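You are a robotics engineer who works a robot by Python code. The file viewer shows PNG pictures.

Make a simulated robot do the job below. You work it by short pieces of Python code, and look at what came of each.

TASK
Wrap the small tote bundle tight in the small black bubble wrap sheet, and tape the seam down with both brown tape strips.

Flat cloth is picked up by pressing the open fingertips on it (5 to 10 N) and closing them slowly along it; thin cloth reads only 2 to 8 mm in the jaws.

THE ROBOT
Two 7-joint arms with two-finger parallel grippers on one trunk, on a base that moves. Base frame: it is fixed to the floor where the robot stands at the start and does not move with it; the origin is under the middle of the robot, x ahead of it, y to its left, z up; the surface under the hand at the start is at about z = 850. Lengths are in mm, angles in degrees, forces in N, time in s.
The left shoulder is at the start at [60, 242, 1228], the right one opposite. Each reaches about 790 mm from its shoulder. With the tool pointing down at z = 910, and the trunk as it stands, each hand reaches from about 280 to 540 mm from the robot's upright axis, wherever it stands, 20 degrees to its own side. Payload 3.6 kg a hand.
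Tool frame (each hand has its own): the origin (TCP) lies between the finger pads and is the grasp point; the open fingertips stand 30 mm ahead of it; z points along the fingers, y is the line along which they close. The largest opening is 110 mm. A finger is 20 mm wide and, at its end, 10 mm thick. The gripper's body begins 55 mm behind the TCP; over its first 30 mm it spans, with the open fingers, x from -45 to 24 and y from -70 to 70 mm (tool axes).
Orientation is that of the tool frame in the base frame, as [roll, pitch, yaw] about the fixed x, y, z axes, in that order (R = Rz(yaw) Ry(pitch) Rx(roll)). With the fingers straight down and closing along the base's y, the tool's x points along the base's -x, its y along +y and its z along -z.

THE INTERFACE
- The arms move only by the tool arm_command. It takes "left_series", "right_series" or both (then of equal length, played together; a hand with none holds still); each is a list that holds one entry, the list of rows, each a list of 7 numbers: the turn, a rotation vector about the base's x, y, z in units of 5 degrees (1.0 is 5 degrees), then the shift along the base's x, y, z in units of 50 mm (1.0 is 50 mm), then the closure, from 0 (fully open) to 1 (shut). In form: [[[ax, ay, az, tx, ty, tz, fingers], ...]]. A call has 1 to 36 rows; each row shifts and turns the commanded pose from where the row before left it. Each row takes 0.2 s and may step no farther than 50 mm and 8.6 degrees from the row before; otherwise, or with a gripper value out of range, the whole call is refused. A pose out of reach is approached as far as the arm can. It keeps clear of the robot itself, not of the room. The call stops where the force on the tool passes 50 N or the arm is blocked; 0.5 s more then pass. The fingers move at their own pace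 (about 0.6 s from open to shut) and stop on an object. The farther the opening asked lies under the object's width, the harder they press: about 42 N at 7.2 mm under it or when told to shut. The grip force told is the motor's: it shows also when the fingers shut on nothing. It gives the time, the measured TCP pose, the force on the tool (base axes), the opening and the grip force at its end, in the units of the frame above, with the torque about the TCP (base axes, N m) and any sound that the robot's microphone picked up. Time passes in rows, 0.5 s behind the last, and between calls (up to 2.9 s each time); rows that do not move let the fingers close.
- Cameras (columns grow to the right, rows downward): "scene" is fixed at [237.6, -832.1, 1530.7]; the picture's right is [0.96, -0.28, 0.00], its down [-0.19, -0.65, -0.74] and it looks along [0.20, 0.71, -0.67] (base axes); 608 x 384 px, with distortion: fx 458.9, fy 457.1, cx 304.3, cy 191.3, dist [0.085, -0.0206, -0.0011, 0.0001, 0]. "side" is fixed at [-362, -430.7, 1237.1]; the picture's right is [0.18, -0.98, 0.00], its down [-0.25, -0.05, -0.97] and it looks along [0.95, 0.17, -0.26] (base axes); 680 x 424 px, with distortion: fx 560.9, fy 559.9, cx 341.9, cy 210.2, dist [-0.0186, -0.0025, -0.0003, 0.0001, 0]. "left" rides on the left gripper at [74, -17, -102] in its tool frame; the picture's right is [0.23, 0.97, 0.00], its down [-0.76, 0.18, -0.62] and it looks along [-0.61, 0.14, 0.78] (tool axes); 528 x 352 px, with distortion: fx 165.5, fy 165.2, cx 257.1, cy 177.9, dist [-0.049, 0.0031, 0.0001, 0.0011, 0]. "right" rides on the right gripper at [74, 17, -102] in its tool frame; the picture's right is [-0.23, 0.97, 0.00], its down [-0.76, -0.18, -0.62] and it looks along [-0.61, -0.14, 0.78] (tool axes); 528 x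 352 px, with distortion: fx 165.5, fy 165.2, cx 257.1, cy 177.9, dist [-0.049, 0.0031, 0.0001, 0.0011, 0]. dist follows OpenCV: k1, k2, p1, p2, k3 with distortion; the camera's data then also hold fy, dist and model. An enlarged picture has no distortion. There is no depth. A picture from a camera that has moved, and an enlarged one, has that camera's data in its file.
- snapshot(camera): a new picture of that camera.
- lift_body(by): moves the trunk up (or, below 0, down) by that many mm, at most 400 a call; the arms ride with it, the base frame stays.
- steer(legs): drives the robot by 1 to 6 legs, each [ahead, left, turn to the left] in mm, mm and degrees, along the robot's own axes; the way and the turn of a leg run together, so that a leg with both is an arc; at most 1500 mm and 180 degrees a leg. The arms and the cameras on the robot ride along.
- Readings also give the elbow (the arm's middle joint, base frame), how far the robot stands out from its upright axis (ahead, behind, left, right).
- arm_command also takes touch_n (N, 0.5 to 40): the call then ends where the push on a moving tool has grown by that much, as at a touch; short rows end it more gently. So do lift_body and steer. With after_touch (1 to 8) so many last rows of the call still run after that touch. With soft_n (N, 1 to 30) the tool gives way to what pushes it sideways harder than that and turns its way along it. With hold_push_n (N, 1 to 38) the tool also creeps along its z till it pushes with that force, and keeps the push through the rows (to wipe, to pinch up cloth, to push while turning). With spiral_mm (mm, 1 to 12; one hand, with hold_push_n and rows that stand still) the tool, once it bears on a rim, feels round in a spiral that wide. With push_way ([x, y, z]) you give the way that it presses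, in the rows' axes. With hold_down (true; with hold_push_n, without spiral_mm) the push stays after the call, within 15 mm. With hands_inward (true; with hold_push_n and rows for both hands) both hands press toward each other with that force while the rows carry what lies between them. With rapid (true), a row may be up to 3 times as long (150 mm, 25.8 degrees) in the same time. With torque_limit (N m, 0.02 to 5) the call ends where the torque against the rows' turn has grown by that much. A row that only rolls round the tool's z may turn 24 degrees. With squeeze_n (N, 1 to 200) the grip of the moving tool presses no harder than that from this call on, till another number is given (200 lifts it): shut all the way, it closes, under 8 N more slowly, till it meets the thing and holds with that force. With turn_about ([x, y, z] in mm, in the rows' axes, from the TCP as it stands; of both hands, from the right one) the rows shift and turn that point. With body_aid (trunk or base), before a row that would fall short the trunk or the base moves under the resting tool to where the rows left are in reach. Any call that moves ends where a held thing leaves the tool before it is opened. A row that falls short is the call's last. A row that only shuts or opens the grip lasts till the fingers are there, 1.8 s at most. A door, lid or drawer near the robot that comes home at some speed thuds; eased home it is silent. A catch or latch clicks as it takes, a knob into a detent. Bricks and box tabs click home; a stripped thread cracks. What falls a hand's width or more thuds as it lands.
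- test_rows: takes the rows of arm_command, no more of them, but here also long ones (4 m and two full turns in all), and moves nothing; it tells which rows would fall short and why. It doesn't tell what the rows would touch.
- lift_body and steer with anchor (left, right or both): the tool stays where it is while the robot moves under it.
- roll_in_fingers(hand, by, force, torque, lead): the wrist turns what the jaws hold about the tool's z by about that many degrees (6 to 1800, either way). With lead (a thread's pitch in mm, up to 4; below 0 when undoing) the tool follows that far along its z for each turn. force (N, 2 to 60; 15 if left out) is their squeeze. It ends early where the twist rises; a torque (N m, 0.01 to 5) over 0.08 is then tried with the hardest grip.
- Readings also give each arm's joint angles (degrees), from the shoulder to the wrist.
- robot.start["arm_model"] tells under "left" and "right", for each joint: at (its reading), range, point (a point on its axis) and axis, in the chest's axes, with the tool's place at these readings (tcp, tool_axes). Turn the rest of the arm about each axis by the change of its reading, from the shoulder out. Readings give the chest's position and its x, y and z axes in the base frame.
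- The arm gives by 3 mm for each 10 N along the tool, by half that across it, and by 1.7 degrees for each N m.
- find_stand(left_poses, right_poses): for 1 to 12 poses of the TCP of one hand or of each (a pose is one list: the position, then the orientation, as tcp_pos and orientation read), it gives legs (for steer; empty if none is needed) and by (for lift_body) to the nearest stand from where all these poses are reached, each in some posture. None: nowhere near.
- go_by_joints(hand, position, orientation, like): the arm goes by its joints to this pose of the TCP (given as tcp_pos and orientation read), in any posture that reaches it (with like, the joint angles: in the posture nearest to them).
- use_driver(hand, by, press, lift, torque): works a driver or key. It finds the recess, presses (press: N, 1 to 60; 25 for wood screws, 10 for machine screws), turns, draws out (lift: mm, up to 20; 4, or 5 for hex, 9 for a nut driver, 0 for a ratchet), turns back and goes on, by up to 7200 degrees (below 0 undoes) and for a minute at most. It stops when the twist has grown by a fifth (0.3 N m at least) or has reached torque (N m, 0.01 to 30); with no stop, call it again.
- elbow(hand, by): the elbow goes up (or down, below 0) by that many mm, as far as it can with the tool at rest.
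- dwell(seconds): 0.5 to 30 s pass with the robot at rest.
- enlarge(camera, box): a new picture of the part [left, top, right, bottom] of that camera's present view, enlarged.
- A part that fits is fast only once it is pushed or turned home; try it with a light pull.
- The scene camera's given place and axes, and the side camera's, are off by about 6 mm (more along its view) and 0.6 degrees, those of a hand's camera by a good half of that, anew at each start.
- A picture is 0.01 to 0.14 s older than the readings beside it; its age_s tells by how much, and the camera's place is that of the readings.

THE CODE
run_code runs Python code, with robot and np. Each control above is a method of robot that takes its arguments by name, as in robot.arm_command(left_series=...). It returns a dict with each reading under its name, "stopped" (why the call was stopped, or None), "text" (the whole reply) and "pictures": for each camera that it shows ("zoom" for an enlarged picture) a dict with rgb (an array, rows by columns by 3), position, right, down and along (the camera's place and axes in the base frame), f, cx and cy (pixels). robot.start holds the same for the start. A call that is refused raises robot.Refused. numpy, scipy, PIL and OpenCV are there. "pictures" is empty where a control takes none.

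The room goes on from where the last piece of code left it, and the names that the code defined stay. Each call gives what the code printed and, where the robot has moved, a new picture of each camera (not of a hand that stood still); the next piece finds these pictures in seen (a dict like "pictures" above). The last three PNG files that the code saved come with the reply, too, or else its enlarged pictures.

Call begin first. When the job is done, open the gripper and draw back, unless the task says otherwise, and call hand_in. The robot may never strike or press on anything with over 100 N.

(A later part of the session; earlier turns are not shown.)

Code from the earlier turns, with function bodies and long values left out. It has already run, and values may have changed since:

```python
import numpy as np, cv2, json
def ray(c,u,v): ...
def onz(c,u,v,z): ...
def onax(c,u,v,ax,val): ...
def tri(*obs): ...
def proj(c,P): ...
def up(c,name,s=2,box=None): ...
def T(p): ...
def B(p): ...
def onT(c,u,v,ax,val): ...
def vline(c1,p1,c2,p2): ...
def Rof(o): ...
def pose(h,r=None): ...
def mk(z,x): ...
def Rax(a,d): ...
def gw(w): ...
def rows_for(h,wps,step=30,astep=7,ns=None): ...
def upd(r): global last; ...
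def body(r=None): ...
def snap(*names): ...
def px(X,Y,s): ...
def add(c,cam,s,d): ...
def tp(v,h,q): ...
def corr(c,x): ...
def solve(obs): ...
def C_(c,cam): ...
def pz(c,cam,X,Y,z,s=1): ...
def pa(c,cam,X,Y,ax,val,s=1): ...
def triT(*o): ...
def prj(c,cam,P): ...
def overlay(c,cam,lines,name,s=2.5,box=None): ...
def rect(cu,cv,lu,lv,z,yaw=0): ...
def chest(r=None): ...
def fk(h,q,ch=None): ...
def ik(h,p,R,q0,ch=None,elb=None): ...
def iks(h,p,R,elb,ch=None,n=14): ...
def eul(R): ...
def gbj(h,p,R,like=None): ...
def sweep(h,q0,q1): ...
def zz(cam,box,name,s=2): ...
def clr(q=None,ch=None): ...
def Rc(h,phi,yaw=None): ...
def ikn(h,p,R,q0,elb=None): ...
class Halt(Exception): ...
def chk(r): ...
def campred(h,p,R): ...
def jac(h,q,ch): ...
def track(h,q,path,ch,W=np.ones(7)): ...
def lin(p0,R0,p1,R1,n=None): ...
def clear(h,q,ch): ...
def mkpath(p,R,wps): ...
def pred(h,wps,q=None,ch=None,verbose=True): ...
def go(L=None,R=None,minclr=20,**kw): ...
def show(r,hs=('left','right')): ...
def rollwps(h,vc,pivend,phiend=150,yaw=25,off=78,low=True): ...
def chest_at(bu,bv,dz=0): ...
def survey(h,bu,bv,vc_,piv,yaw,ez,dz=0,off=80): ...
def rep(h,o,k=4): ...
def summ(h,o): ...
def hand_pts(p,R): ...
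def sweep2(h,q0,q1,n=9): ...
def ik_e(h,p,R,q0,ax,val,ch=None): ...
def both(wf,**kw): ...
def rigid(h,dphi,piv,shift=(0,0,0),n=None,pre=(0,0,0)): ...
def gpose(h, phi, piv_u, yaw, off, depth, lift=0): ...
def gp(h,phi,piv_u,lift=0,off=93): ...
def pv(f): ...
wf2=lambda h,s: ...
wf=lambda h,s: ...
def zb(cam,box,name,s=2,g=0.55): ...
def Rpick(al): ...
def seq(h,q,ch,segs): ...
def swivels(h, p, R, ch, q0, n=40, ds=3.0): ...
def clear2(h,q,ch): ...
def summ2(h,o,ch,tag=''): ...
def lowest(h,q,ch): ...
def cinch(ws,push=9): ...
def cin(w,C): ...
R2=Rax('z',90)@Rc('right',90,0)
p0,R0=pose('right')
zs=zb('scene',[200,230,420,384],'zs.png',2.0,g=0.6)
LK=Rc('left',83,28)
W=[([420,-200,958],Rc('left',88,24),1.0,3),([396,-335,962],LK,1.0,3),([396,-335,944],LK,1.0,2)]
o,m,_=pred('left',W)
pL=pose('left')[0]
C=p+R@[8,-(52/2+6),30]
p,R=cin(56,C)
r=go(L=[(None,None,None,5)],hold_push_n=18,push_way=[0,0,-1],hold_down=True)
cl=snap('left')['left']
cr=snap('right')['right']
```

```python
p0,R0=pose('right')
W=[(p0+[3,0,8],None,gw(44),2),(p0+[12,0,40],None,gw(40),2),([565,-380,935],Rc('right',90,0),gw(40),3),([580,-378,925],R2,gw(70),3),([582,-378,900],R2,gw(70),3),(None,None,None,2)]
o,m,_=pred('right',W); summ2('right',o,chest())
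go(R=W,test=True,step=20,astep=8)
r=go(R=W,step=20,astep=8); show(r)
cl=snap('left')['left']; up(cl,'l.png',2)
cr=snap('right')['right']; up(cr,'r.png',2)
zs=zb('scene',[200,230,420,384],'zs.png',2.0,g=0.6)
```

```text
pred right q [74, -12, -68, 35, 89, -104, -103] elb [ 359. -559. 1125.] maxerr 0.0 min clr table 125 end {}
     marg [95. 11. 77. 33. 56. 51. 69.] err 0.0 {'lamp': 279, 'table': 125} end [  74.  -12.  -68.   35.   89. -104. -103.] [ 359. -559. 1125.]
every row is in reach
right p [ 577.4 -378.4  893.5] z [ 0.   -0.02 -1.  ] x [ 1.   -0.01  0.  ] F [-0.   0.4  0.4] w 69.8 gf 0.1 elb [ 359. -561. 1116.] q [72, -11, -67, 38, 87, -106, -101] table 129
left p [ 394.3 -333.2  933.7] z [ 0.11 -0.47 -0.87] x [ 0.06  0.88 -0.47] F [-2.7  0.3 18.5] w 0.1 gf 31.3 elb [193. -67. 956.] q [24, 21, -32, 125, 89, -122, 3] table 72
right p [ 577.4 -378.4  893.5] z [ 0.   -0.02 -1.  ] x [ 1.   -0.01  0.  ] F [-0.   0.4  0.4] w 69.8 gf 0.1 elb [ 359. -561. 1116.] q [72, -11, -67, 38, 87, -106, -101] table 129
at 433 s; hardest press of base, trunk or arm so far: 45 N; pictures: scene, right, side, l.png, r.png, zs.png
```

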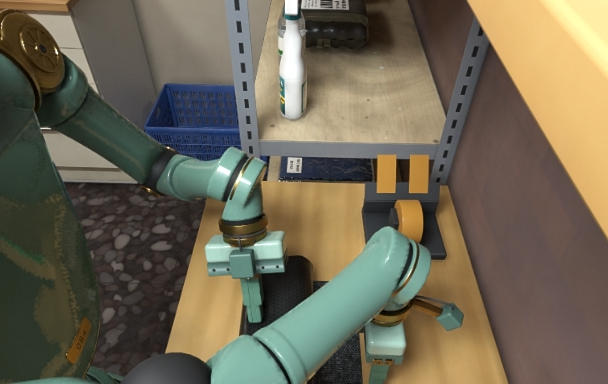

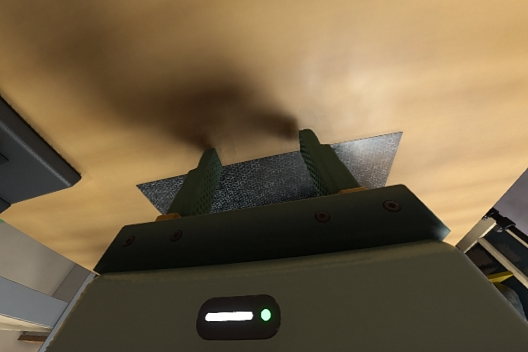

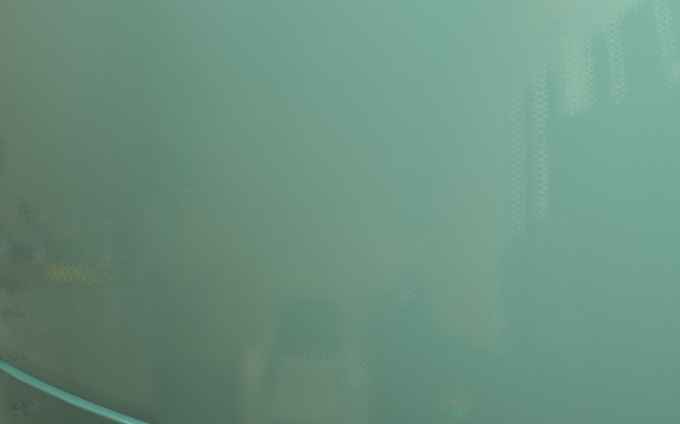

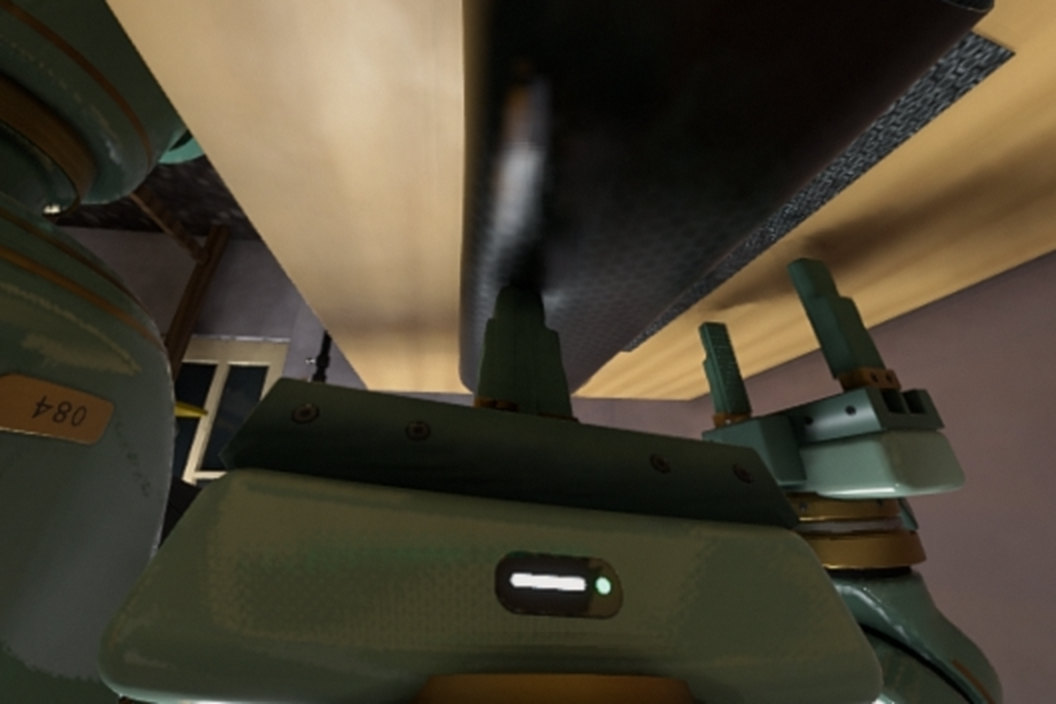

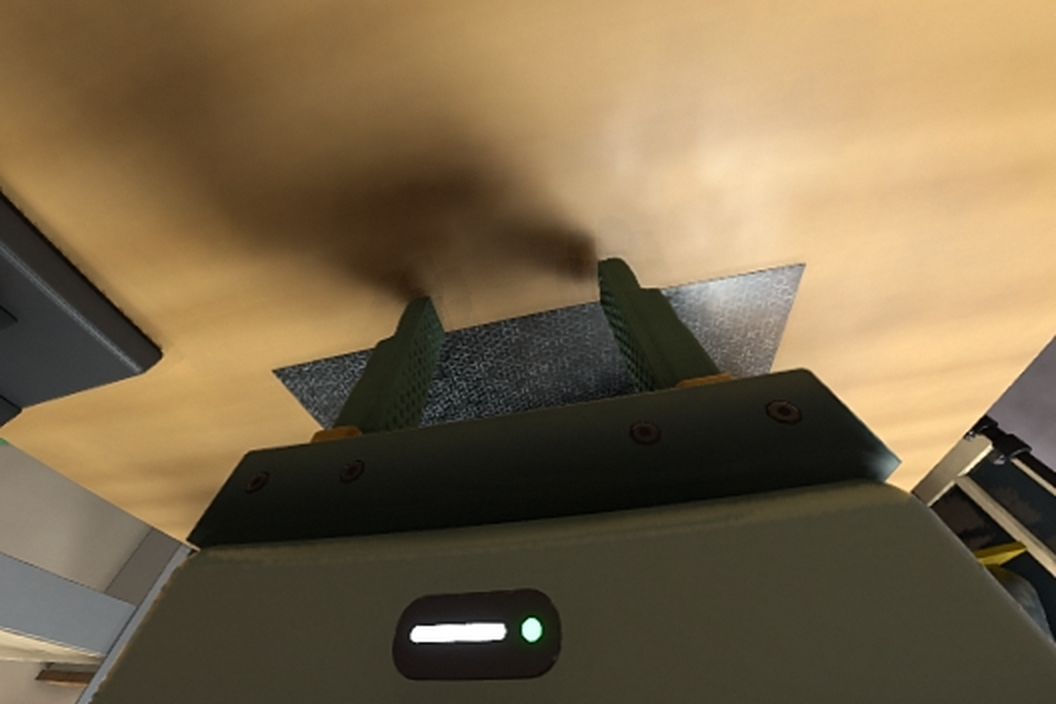

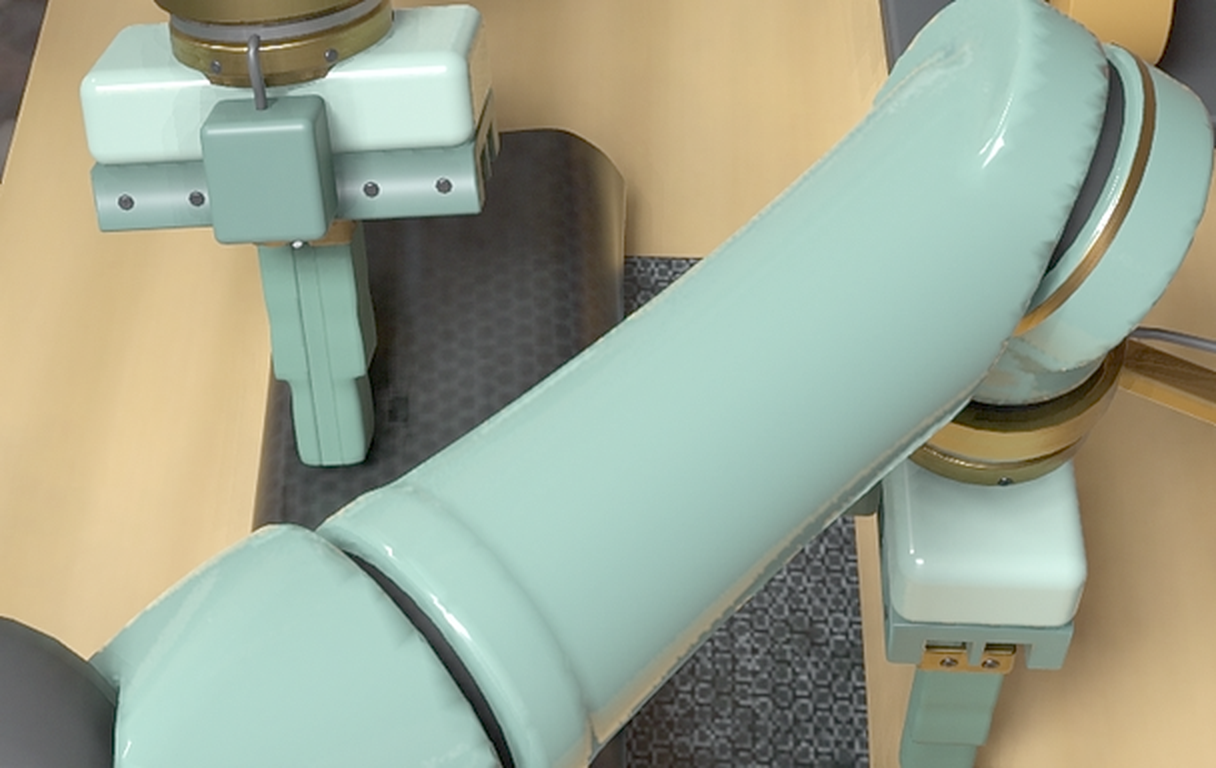

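```python
e1,e2=pz(cr,'right',273,371,852,2),pz(cr,'right',805,263,852,2); print(e1,e2)
ue=(e1[0]+e2[0])/2; yw=np.degrees(np.arctan2(e2[0]-e1[0],e1[1]-e2[1])); print(ue,yw)
R3=Rax('z',yw)@Rax('v',-3)@R2
r=go(R=[([ue+13,-375,888],R3,gw(70),2)],step=10)
r=go(R=[([ue+13,-375,875],R3,gw(70),5)],step=3,touch_n=2)
p0=pose('right')[0]
r=go(R=[(None,None,None,2),([ue-4,p0[1],p0[2]],R3,gw(70),8),(None,None,None,1)],step=3,hold_push_n=2,push_way=[0,0,-1])
cl=snap('left')['left']; up(cl,'l.png',2)
cr=snap('right')['right']; up(cr,'r.png',2)
```

```text
[ 558.3 -234.3  852. ] [ 560.  -514.2  852. ]
559.1487546220014 0.36085740413691364
right p [ 573.2 -375.5  888.6] z [ 0.05  0.01 -1.  ] x [1.   0.01 0.05] F [-0.9 -1.  -0.5] w 69.8 gf 0.0 elb [ 359. -581. 1103.] q [70, -8, -68, 46, 85, -104, -98] table 124
STOPPED: stopped in row 5 (right hand): the force on the tool changed by as much as was asked; the 
right p [ 571.4 -374.9  880.8] z [ 0.06  0.   -1.  ] x [1.   0.01 0.06] F [-0.1 -0.7 -0.3] w 69.8 gf 0.0 elb [ 357. -576. 1102.] q [69, -9, -69, 44, 84, -103, -99] table 116
right p [ 555.8 -374.6  879.5] z [ 0.05 -0.   -1.  ] x [1.   0.01 0.05] F [1.7 0.1 3. ] w 69.8 gf 0.1 elb [ 356. -589. 1090.] q [68, -6, -69, 52, 85, -106, -94] table 115
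at 438 s; hardest press of base, trunk or arm so far: 45 N; pictures: scene, right, side, l.png, r.png
```

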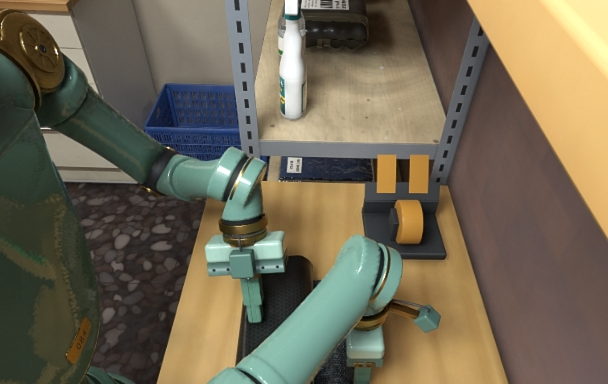

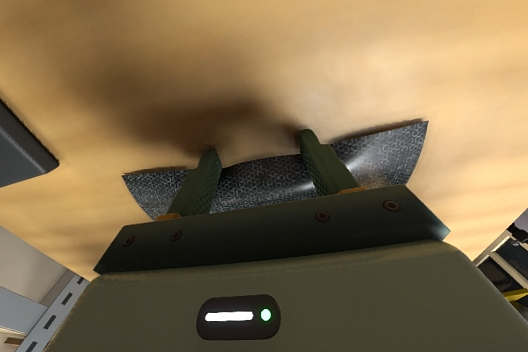

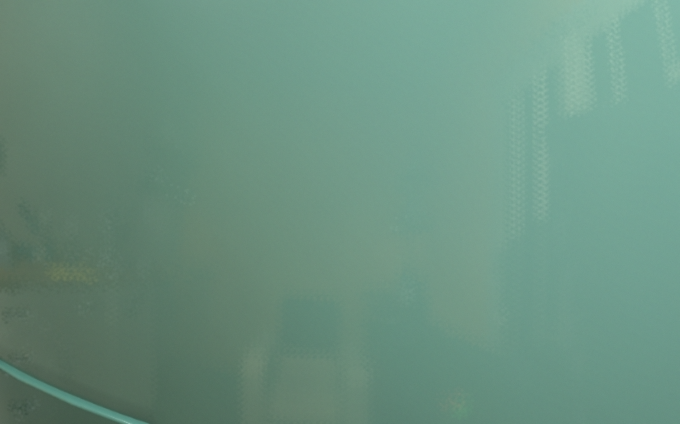

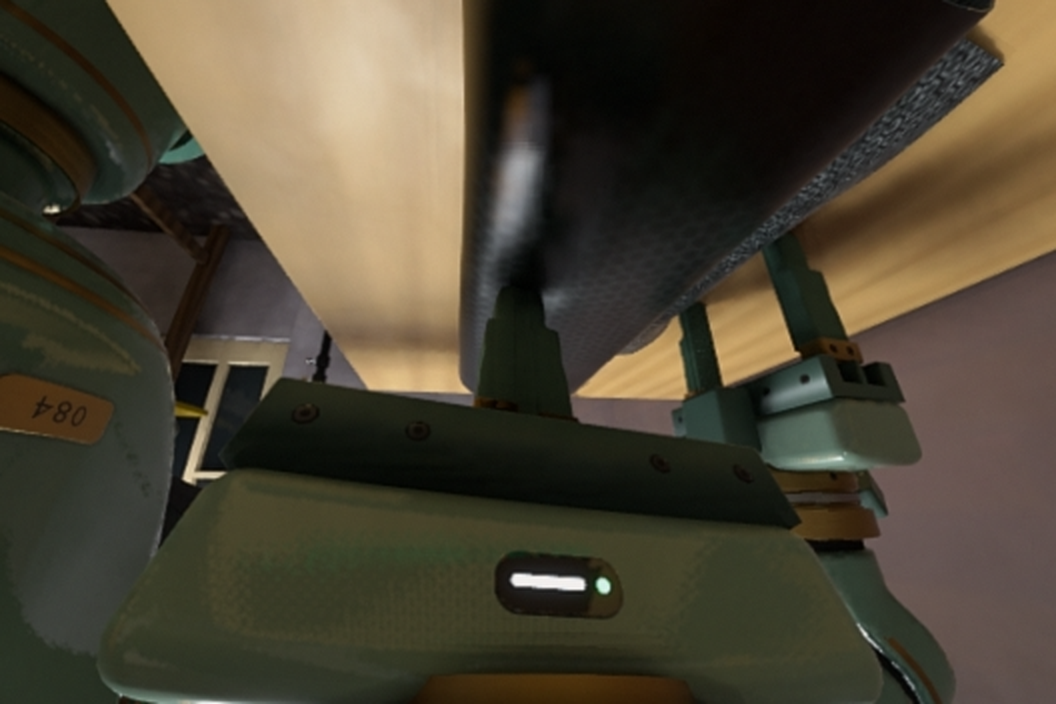

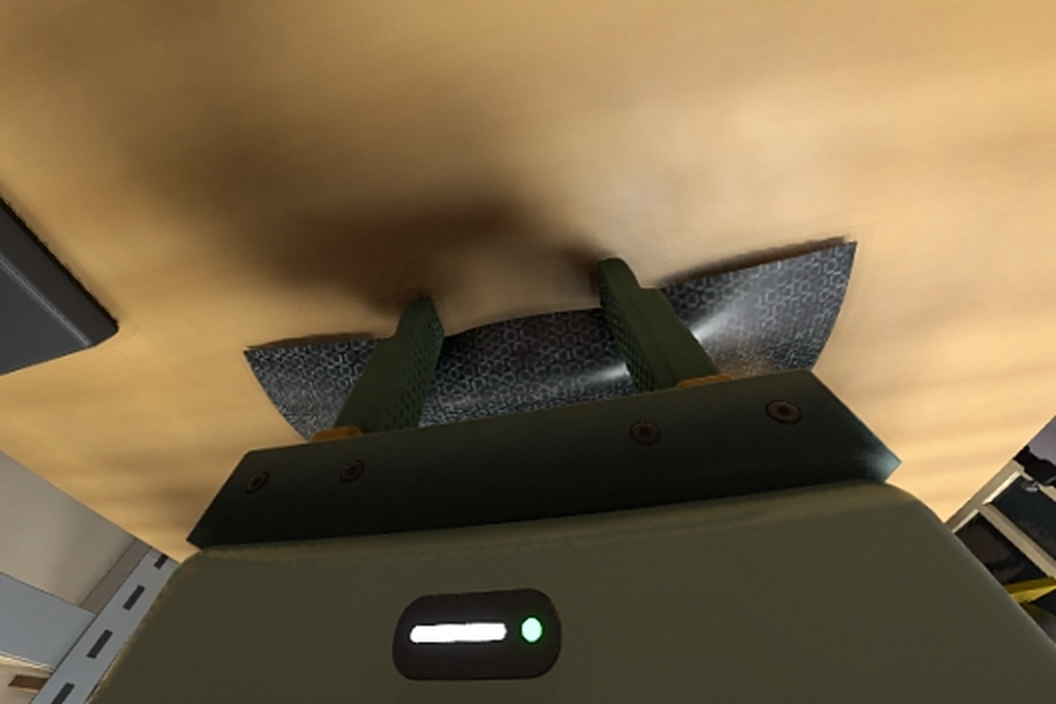

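```python
def tcp3(u,z,v=-375,R=None):
    R=R3 if R is None else R
    return np.array([u,v,z])-R@[-10,0,30]
W=[(tcp3(476+c*np.cos(np.radians(b)),850+c*np.sin(np.radians(b))),R3,gw(70),2) for b,c in [(5,70),(12,69),(20,68),(30,66)]]
r=go(R=W,step=6); show(r)
cl=snap('left')['left']; up(cl,'l.png',2)
cr=snap('right')['right']; up(cr,'r.png',2)
```

```text
right p [ 541.8 -375.9  913.3] z [ 0.05  0.   -1.  ] x [1.   0.01 0.05] F [ 0.1 -0.2  0.1] w 69.8 gf 0.0 elb [ 361. -610. 1095.] q [69, -3, -69, 62, 90, -114, -85] table 149
left p [ 394.3 -333.2  933.7] z [ 0.11 -0.47 -0.87] x [ 0.06  0.88 -0.47] F [-2.9 -0.2 17.5] w 0.1 gf 30.5 elb [193. -67. 956.] q [24, 21, -32, 124, 89, -122, 3] table 72
right p [ 541.8 -375.9  913.3] z [ 0.05  0.   -1.  ] x [1.   0.01 0.05] F [ 0.1 -0.2  0.1] w 69.8 gf 0.0 elb [ 361. -610. 1095.] q [69, -3, -69, 62, 90, -114, -85] table 149
at 440 s; hardest press of base, trunk or arm so far: 45 N; pictures: scene, right, side, l.png, r.png
```

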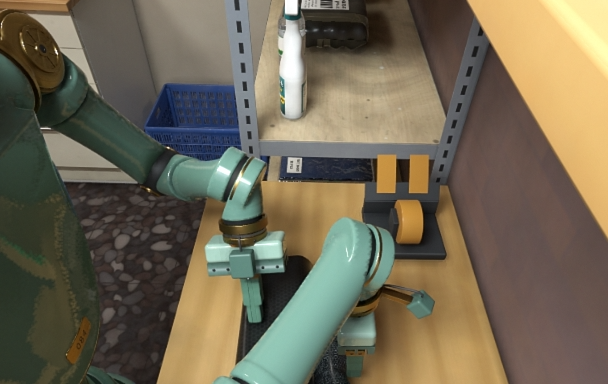

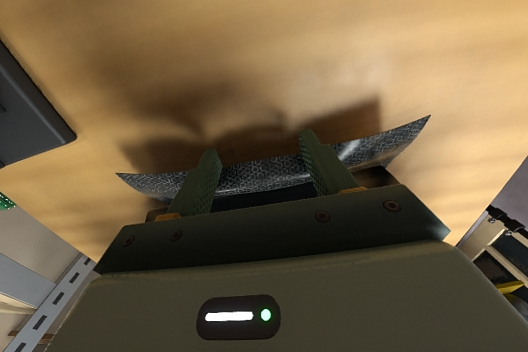

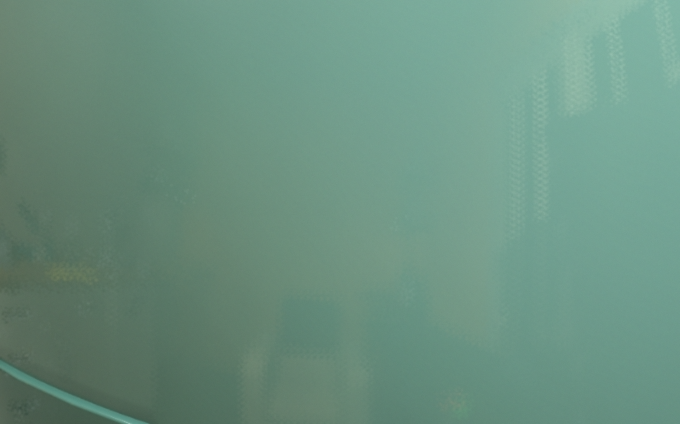

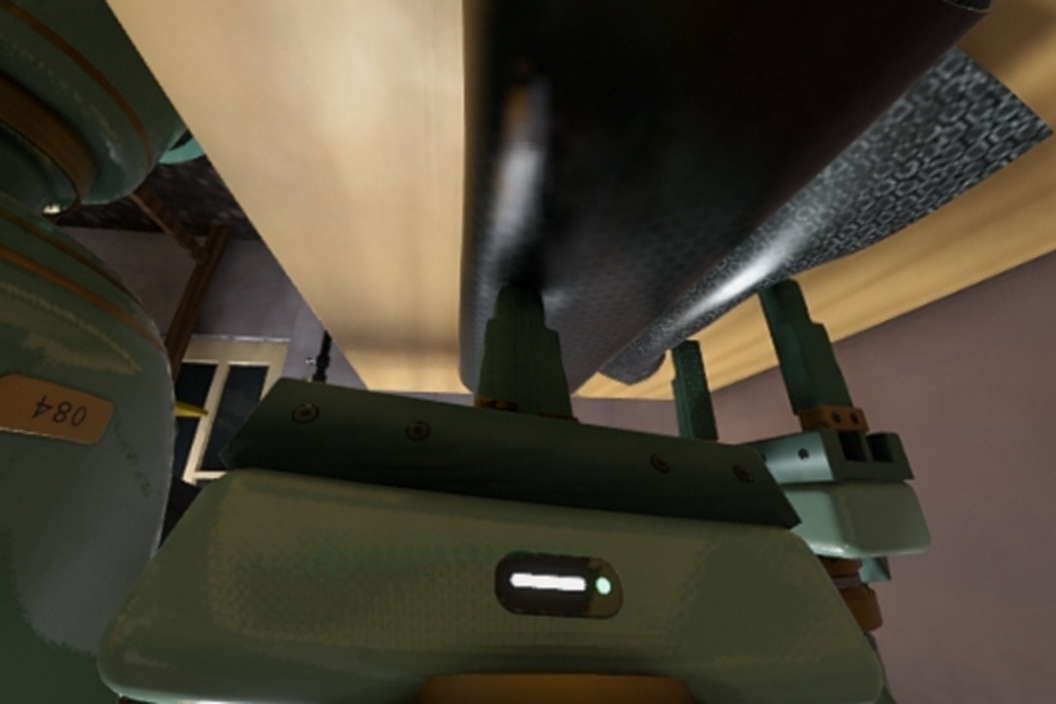

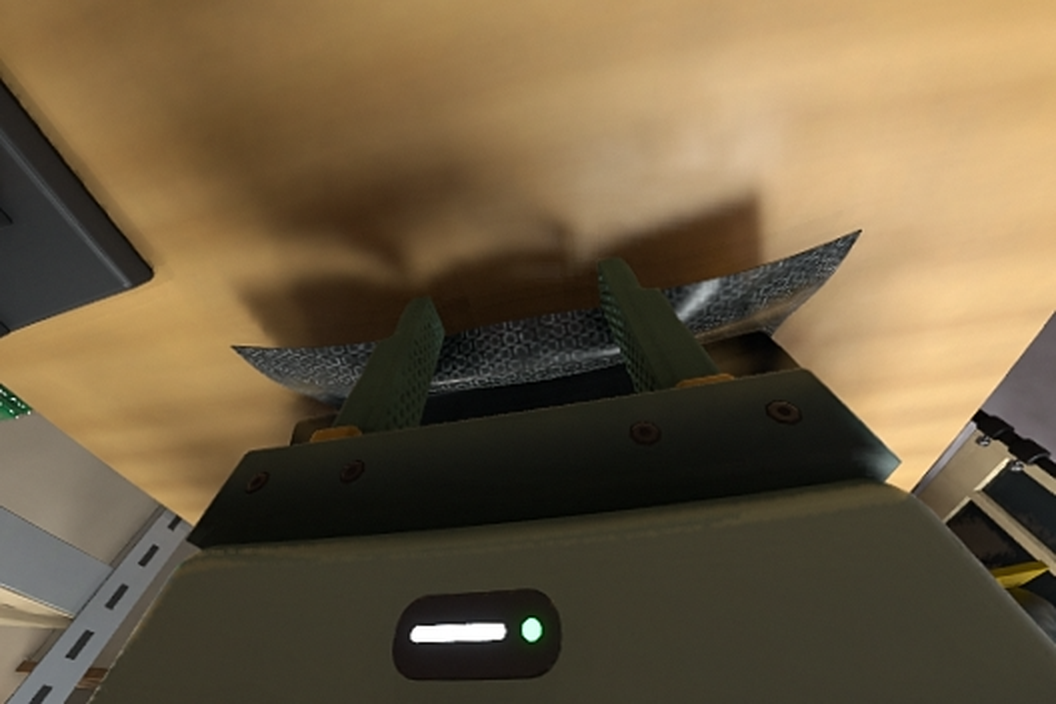

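```python
W=[(tcp3(476+c*np.cos(np.radians(b)),850+c*np.sin(np.radians(b))),R3,gw(70),2) for b,c in [(38,69),(46,71),(55,71)]]
r=go(R=W,step=6); show(r)
cl=snap('left')['left']; up(cl,'l.png',2)
cr=snap('right')['right']; up(cr,'r.png',2)
```

```text
right p [ 526.2 -374.   938.3] z [ 0.05 -0.   -1.  ] x [1.   0.01 0.05] F [ 0.1 -0.4  0.7] w 69.8 gf 0.1 elb [ 369. -620. 1101.] q [70, 0, -69, 70, 96, -120, -77] table 173
left p [ 394.3 -333.2  933.7] z [ 0.11 -0.47 -0.87] x [ 0.06  0.88 -0.47] F [-3.   0.6 18. ] w 0.1 gf 30.9 elb [193. -67. 956.] q [24, 21, -32, 125, 89, -122, 3] table 73
right p [ 526.2 -374.   938.3] z [ 0.05 -0.   -1.  ] x [1.   0.01 0.05] F [ 0.1 -0.4  0.7] w 69.8 gf 0.1 elb [ 369. -620. 1101.] q [70, 0, -69, 70, 96, -120, -77] table 173
at 442 s; hardest press of base, trunk or arm so far: 45 N; pictures: scene, right, side, l.png, r.png
```

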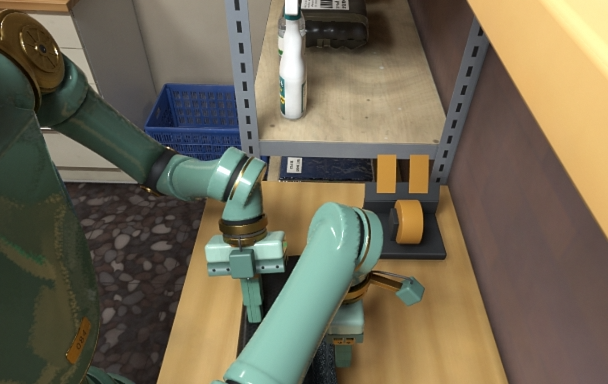

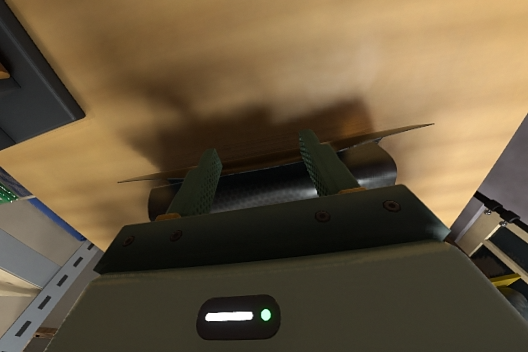

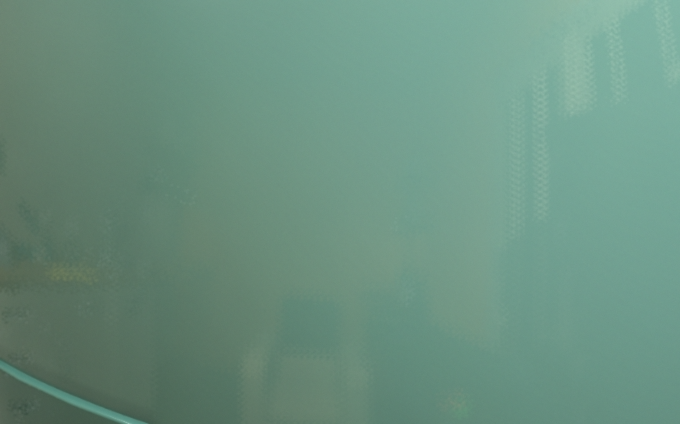

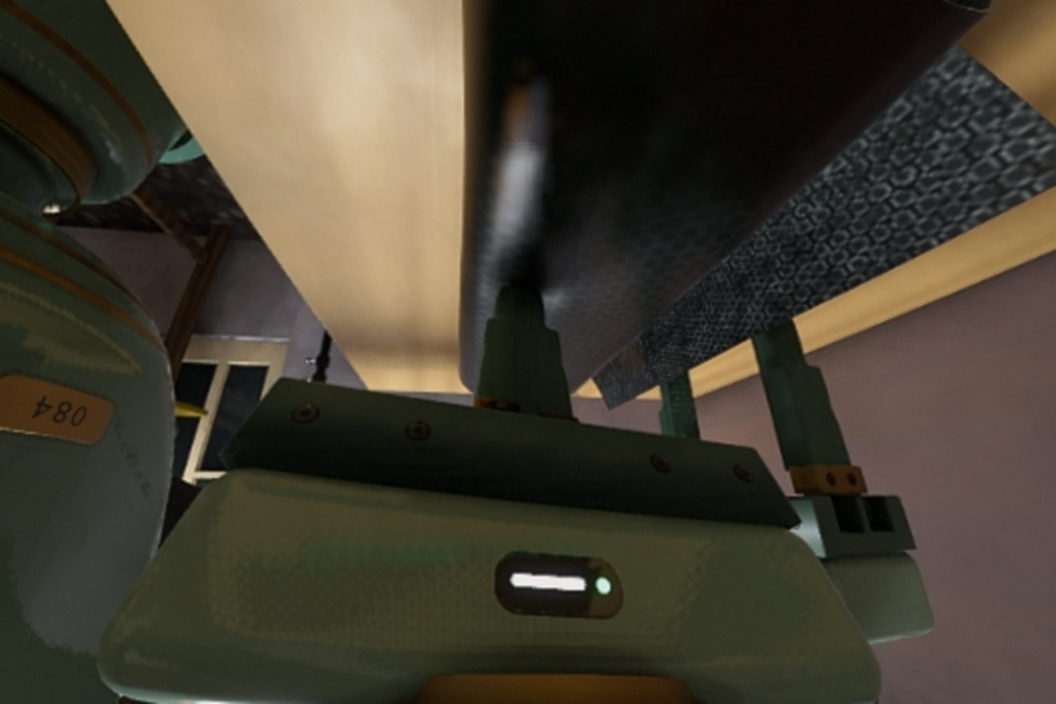

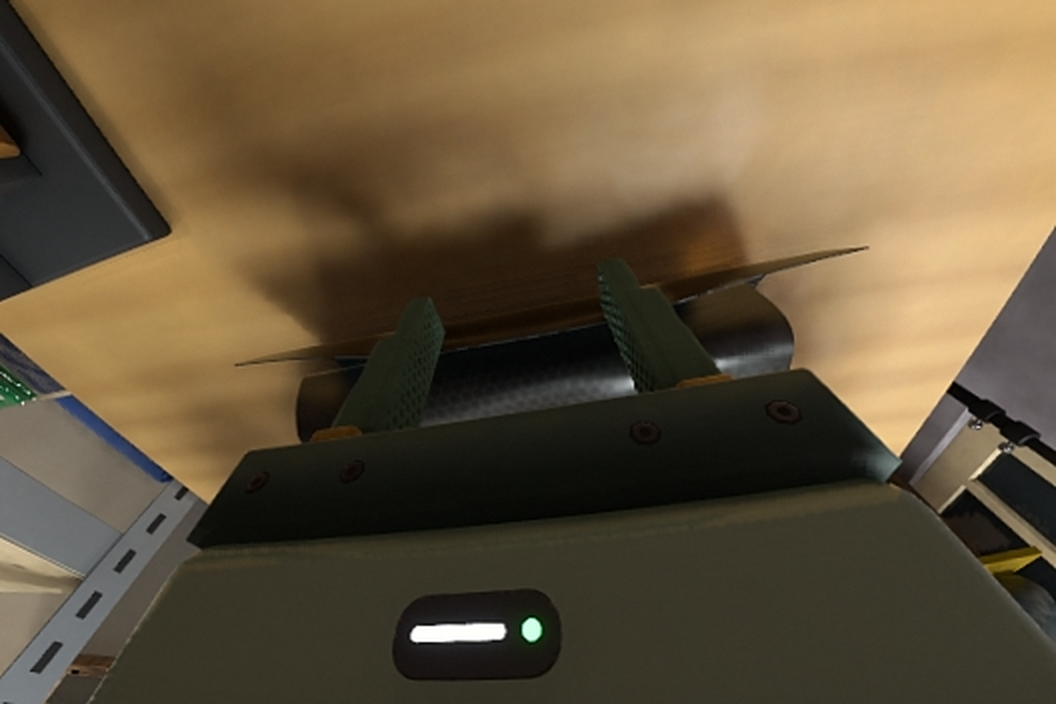

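```python
RH=Rc('right',90,28)
def tcpH(u,z,v=-372,R=RH):   # u: near face of the closed tip, z: its lowest corner
    c=R@[9,0,30]; return np.array([u+10,v,z])-c
W=[(tcp3(508,902),R3,gw(70),2),(tcp3(505,897,-372),R3,1.0,4),(tcpH(506,896),RH,1.0,10)]
o,m,_=pred('right',W); summ2('right',o,chest())
go(R=W,test=True,step=8,astep=7)
r=go(R=W,step=8,astep=7)
r=go(R=[(tcpH(480,895),RH,1.0,8)],step=3,touch_n=2.5); show(r)
cl=snap('left')['left']; up(cl,'l.png',2)
cr=snap('right')['right']; up(cr,'r.png',2)
```

```text
pred right q [59, 12, -59, 81, 94, -94, -6] elb [ 334. -689. 1053.] maxerr 0.0 min clr table 146 end {}
     marg [101.  23.  77.  63.  64.  44.  97.] err 0.0 {'lamp': 258, 'table': 146} end [ 59.  12. -59.  81.  94. -94.  -6.] [ 334. -689. 1053.]
every row is in reach
right p [ 513.2 -379.2  928.4] z [ 0.    0.47 -0.88] x [-0.   -0.88 -0.47] F [-0.   0.1 -1.5] w 0.0 gf 0.0 elb [ 336. -693. 1051.] q [59, 12, -60, 82, 94, -94, -6] table 147
STOPPED: stopped in row 8 (right hand): the force on the tool changed by as much as was asked; the 
right p [ 493.9 -377.6  925.7] z [ 0.    0.47 -0.88] x [ 0.   -0.88 -0.47] F [ 1.5 -0.3  0.9] w 0.0 gf 0.1 elb [ 333. -701. 1047.] q [58, 14, -61, 88, 93, -94, -2] table 144
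STOPPED: stopped in row 8 (right hand): the force on the tool changed by as much as was asked; the 
left p [ 394.2 -333.2  933.7] z [ 0.11 -0.47 -0.87] x [ 0.06  0.88 -0.47] F [-1.5  0.9 18.7] w 0.1 gf 30.9 elb [193. -67. 956.] q [24, 21, -32, 125, 89, -122, 3] table 73
right p [ 493.9 -377.6  925.7] z [ 0.    0.47 -0.88] x [ 0.   -0.88 -0.47] F [ 1.5 -0.3  0.9] w 0.0 gf 0.1 elb [ 333. -701. 1047.] q [58, 14, -61, 88, 93, -94, -2] table 144
at 448 s; hardest press of base, trunk or arm so far: 45 N; pictures: scene, right, side, l.png, r.png
```

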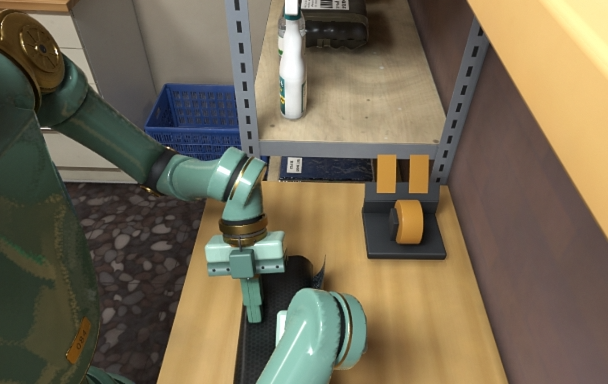

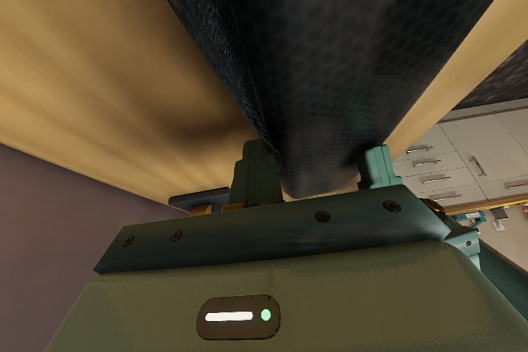

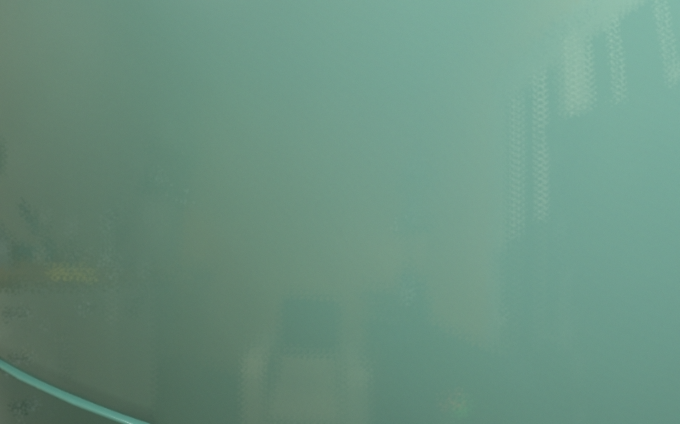

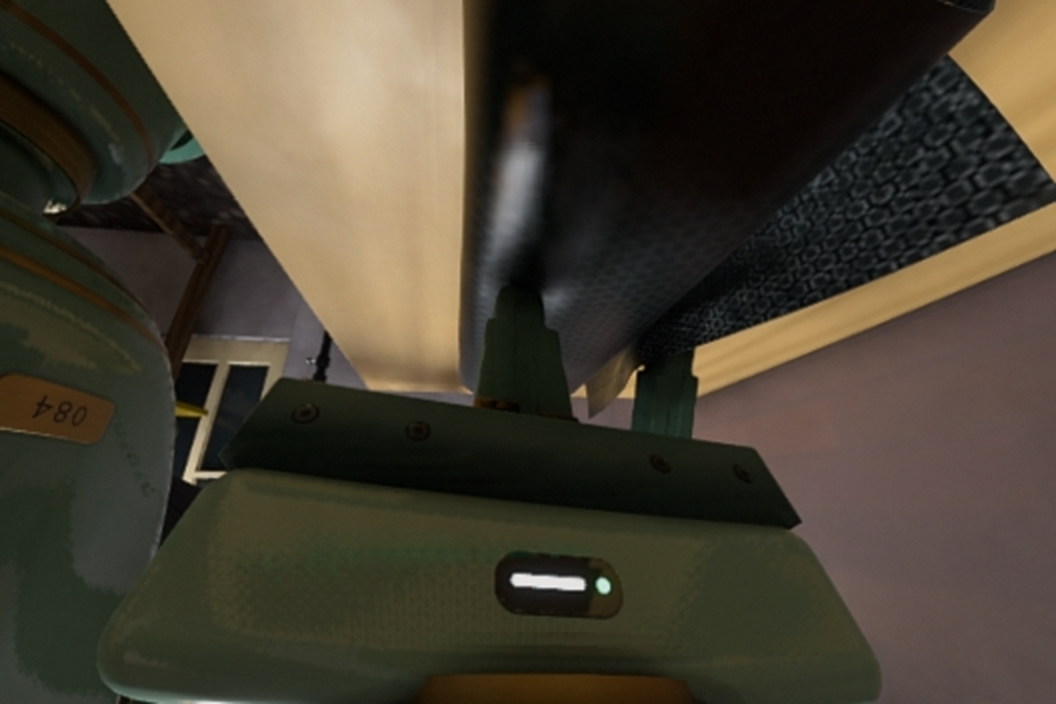

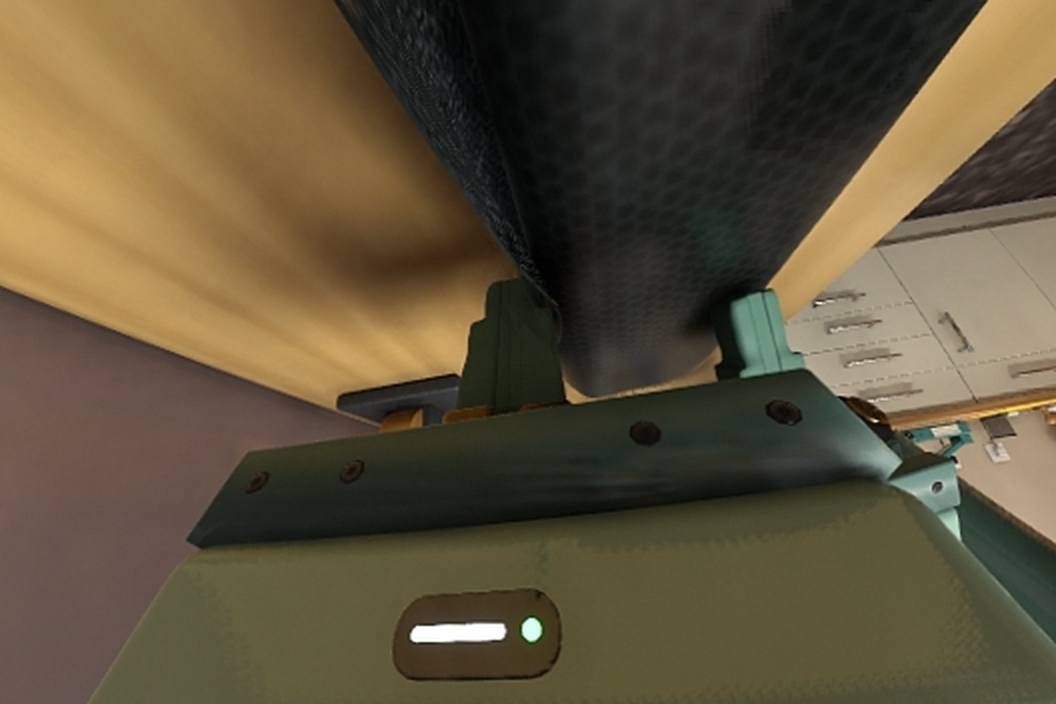

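```python
p0,R0=pose('right')
W=[(p0+[25,0,0],None,1.0,3),(p0+[65,0,15],None,1.0,3),([570,-378,950],Rc('right',90,5),gw(60),3),([570,-378,950],R2,0.0,3),(None,None,None,2)]
o,m,_=pred('right',W); summ2('right',o,chest())
r=go(R=W,step=15,astep=8); show(r)
cl=snap('left')['left']; up(cl,'l.png',2)
cr=snap('right')['right']; up(cr,'r.png',2)
```

```text
pred right q [75, -7, -66, 50, 96, -117, -90] elb [ 369. -586. 1131.] maxerr 0.0 min clr table 145 end {}
     marg [95. 16. 79. 47. 65. 47. 82.] err 0.0 {'lamp': 258, 'table': 145} end [  75.   -7.  -66.   50.   96. -117.  -90.] [ 369. -586. 1131.]
right p [ 569.6 -378.3  948.9] z [ 0.01 -0.   -1.  ] x [ 1.   -0.    0.01] F [-0.4  0.1  0.4] w 109.9 gf 0.1 elb [ 370. -590. 1124.] q [74, -6, -65, 51, 95, -118, -89] wall 162
left p [ 394.3 -333.2  933.7] z [ 0.11 -0.47 -0.87] x [ 0.06  0.88 -0.47] F [-2.3  1.6 19.5] w 0.1 gf 30.8 elb [193. -67. 956.] q [24, 21, -32, 125, 89, -122, 3] table 72
right p [ 569.6 -378.3  948.9] z [ 0.01 -0.   -1.  ] x [ 1.   -0.    0.01] F [-0.4  0.1  0.4] w 109.9 gf 0.1 elb [ 370. -590. 1124.] q [74, -6, -65, 51, 95, -118, -89] wall 162
at 453 s; hardest press of base, trunk or arm so far: 45 N; pictures: scene, right, side, l.png, r.png
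```

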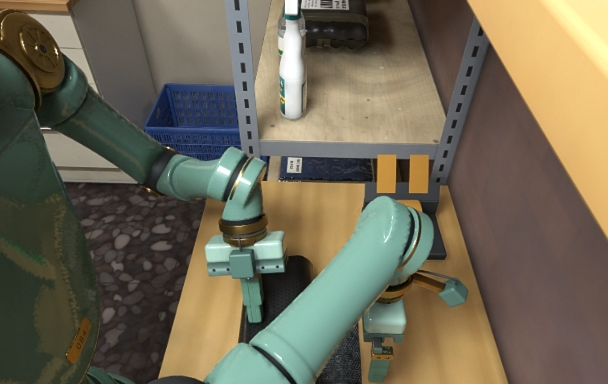

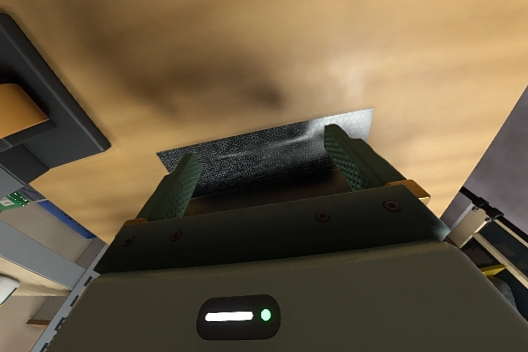

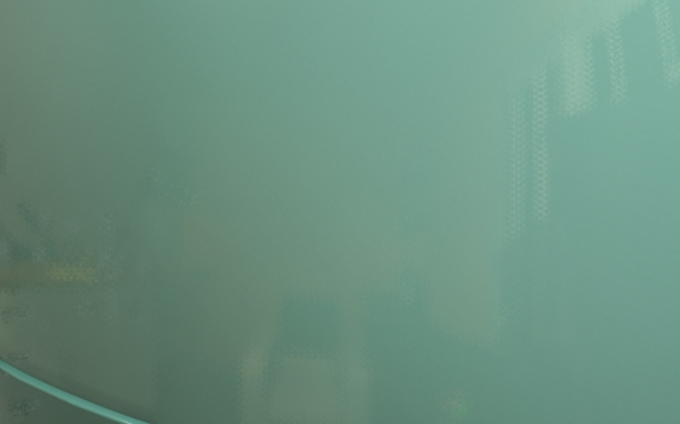

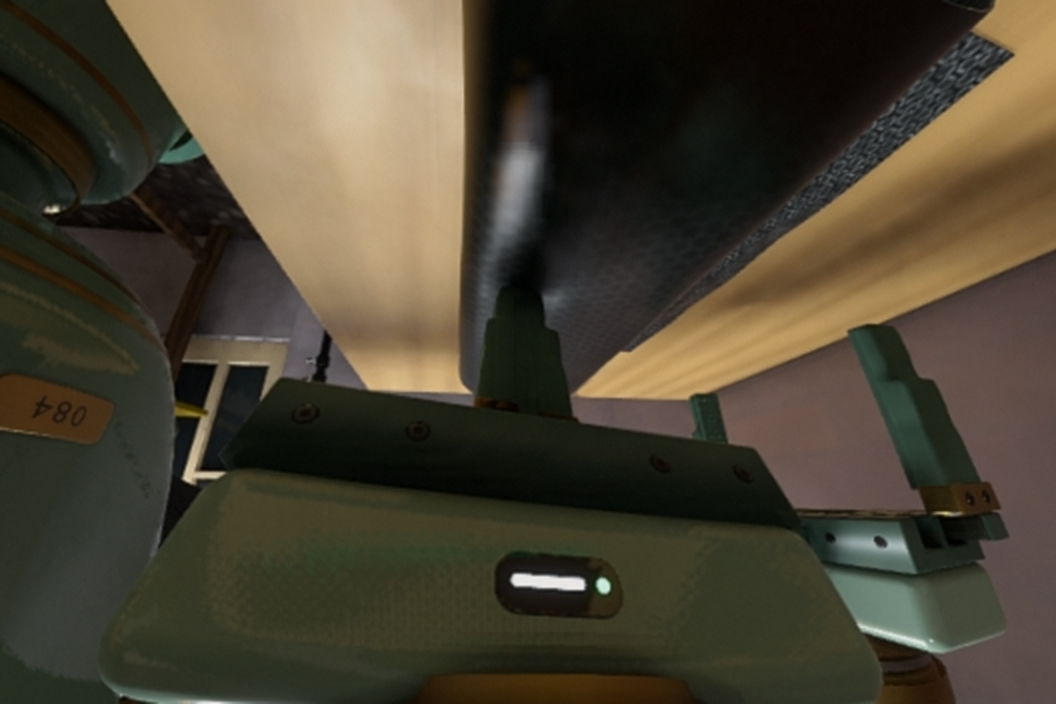

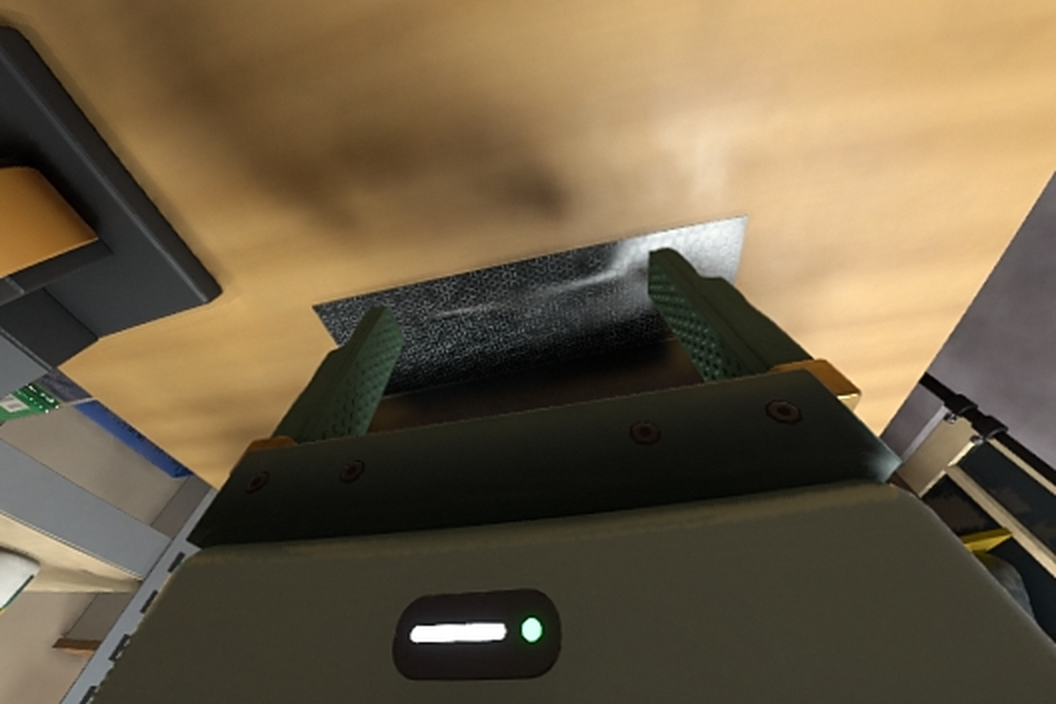

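```python
pL=pose('left')[0]
r=go(L=[(pL+[0,0,12],LK,1.0,3),(pL+[0,0,40],LK,1.0,2)],step=15)
r=go(R=[([543,-375,890],R2,0.0,5)],step=15)
r=go(R=[([543,-375,876],R2,0.0,6)],step=3,touch_n=4)
p0=pose('right')[0]
r=go(R=[(None,None,None,2),(p0+[25,0,0],R2,0.0,8),(None,None,None,1)],step=3,hold_push_n=7,push_way=[0,0,-1])
r=go(R=[(None,None,None,4)],hold_push_n=14,push_way=[0,0,-1],hold_down=True)
LT=Rc('left',75,25)
W=[([452,-405,965],LT,1.0,3),([452,-405,946],LT,1.0,2)]
o,m,_=pred('left',W); summ2('left',o,chest())
go(L=W+[([452,-405,935],LT,1.0,1),([398,-405,935],LT,1.0,2)],test=True,step=20)
zs=zb('scene',[200,230,420,384],'zs.png',2.0,g=0.6)
cl=snap('left')['left']; up(cl,'l.png',2)
```

```text
left p [ 395.3 -333.9  966.3] z [ 0.1  -0.47 -0.88] x [ 0.06  0.89 -0.46] F [ 0.1 -0.3 -0.2] w 0.1 gf 31.2 elb [227. -55. 975.] q [32, 24, -35, 127, 97, -125, 13] table 79
right p [ 542.  -374.8  891.8] z [ 0. -0. -1.] x [1. 0. 0.] F [ 0.7 -0.5 -0.1] w 109.9 gf 0.0 elb [ 356. -594. 1091.] q [68, -5, -68, 56, 89, -112, -89] table 127
STOPPED: stopped in row 6 (right hand): the force on the tool changed by as much as was asked; the 
right p [ 543.9 -374.3  882.2] z [ 0.  0. -1.] x [1. 0. 0.] F [-0.  -0.2 -0.3] w 109.9 gf 0.1 elb [ 355. -594. 1088.] q [67, -5, -68, 54, 88, -110, -91] table 118
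right p [ 568.2 -372.5  883.5] z [-0.01  0.   -1.  ] x [ 1.   -0.   -0.01] F [-0.8 -0.7  6.8] w 109.9 gf 0.0 elb [ 355. -565. 1108.] q [70, -11, -67, 40, 86, -106, -100] table 117
right p [ 568.1 -372.5  883.4] z [-0.01  0.   -1.  ] x [ 1.   -0.01 -0.01] F [-2.2 -0.2 12.3] w 109.9 gf 0.0 elb [ 356. -562. 1107.] q [70, -11, -67, 40, 86, -105, -100] table 118
 pred left q [34, 9, -40, 112, 75, -119, 1] elb [ 244. -135.  967.] maxerr 0.0 min clr table 67 end {'table': 67}
     marg [ 99.  32. 107.  20.  71.  39. 161.] err 0.0 {'upright': 95, 'upboard': 228, 'table': 67} end [  34.    9.  -40.  112.   75. -119.    1.] [ 244. -135.  967.]
every row is in reach
at 462 s; hardest press of base, trunk or arm so far: 45 N; pictures: scene, right, left, side, zs.png, l.png
```

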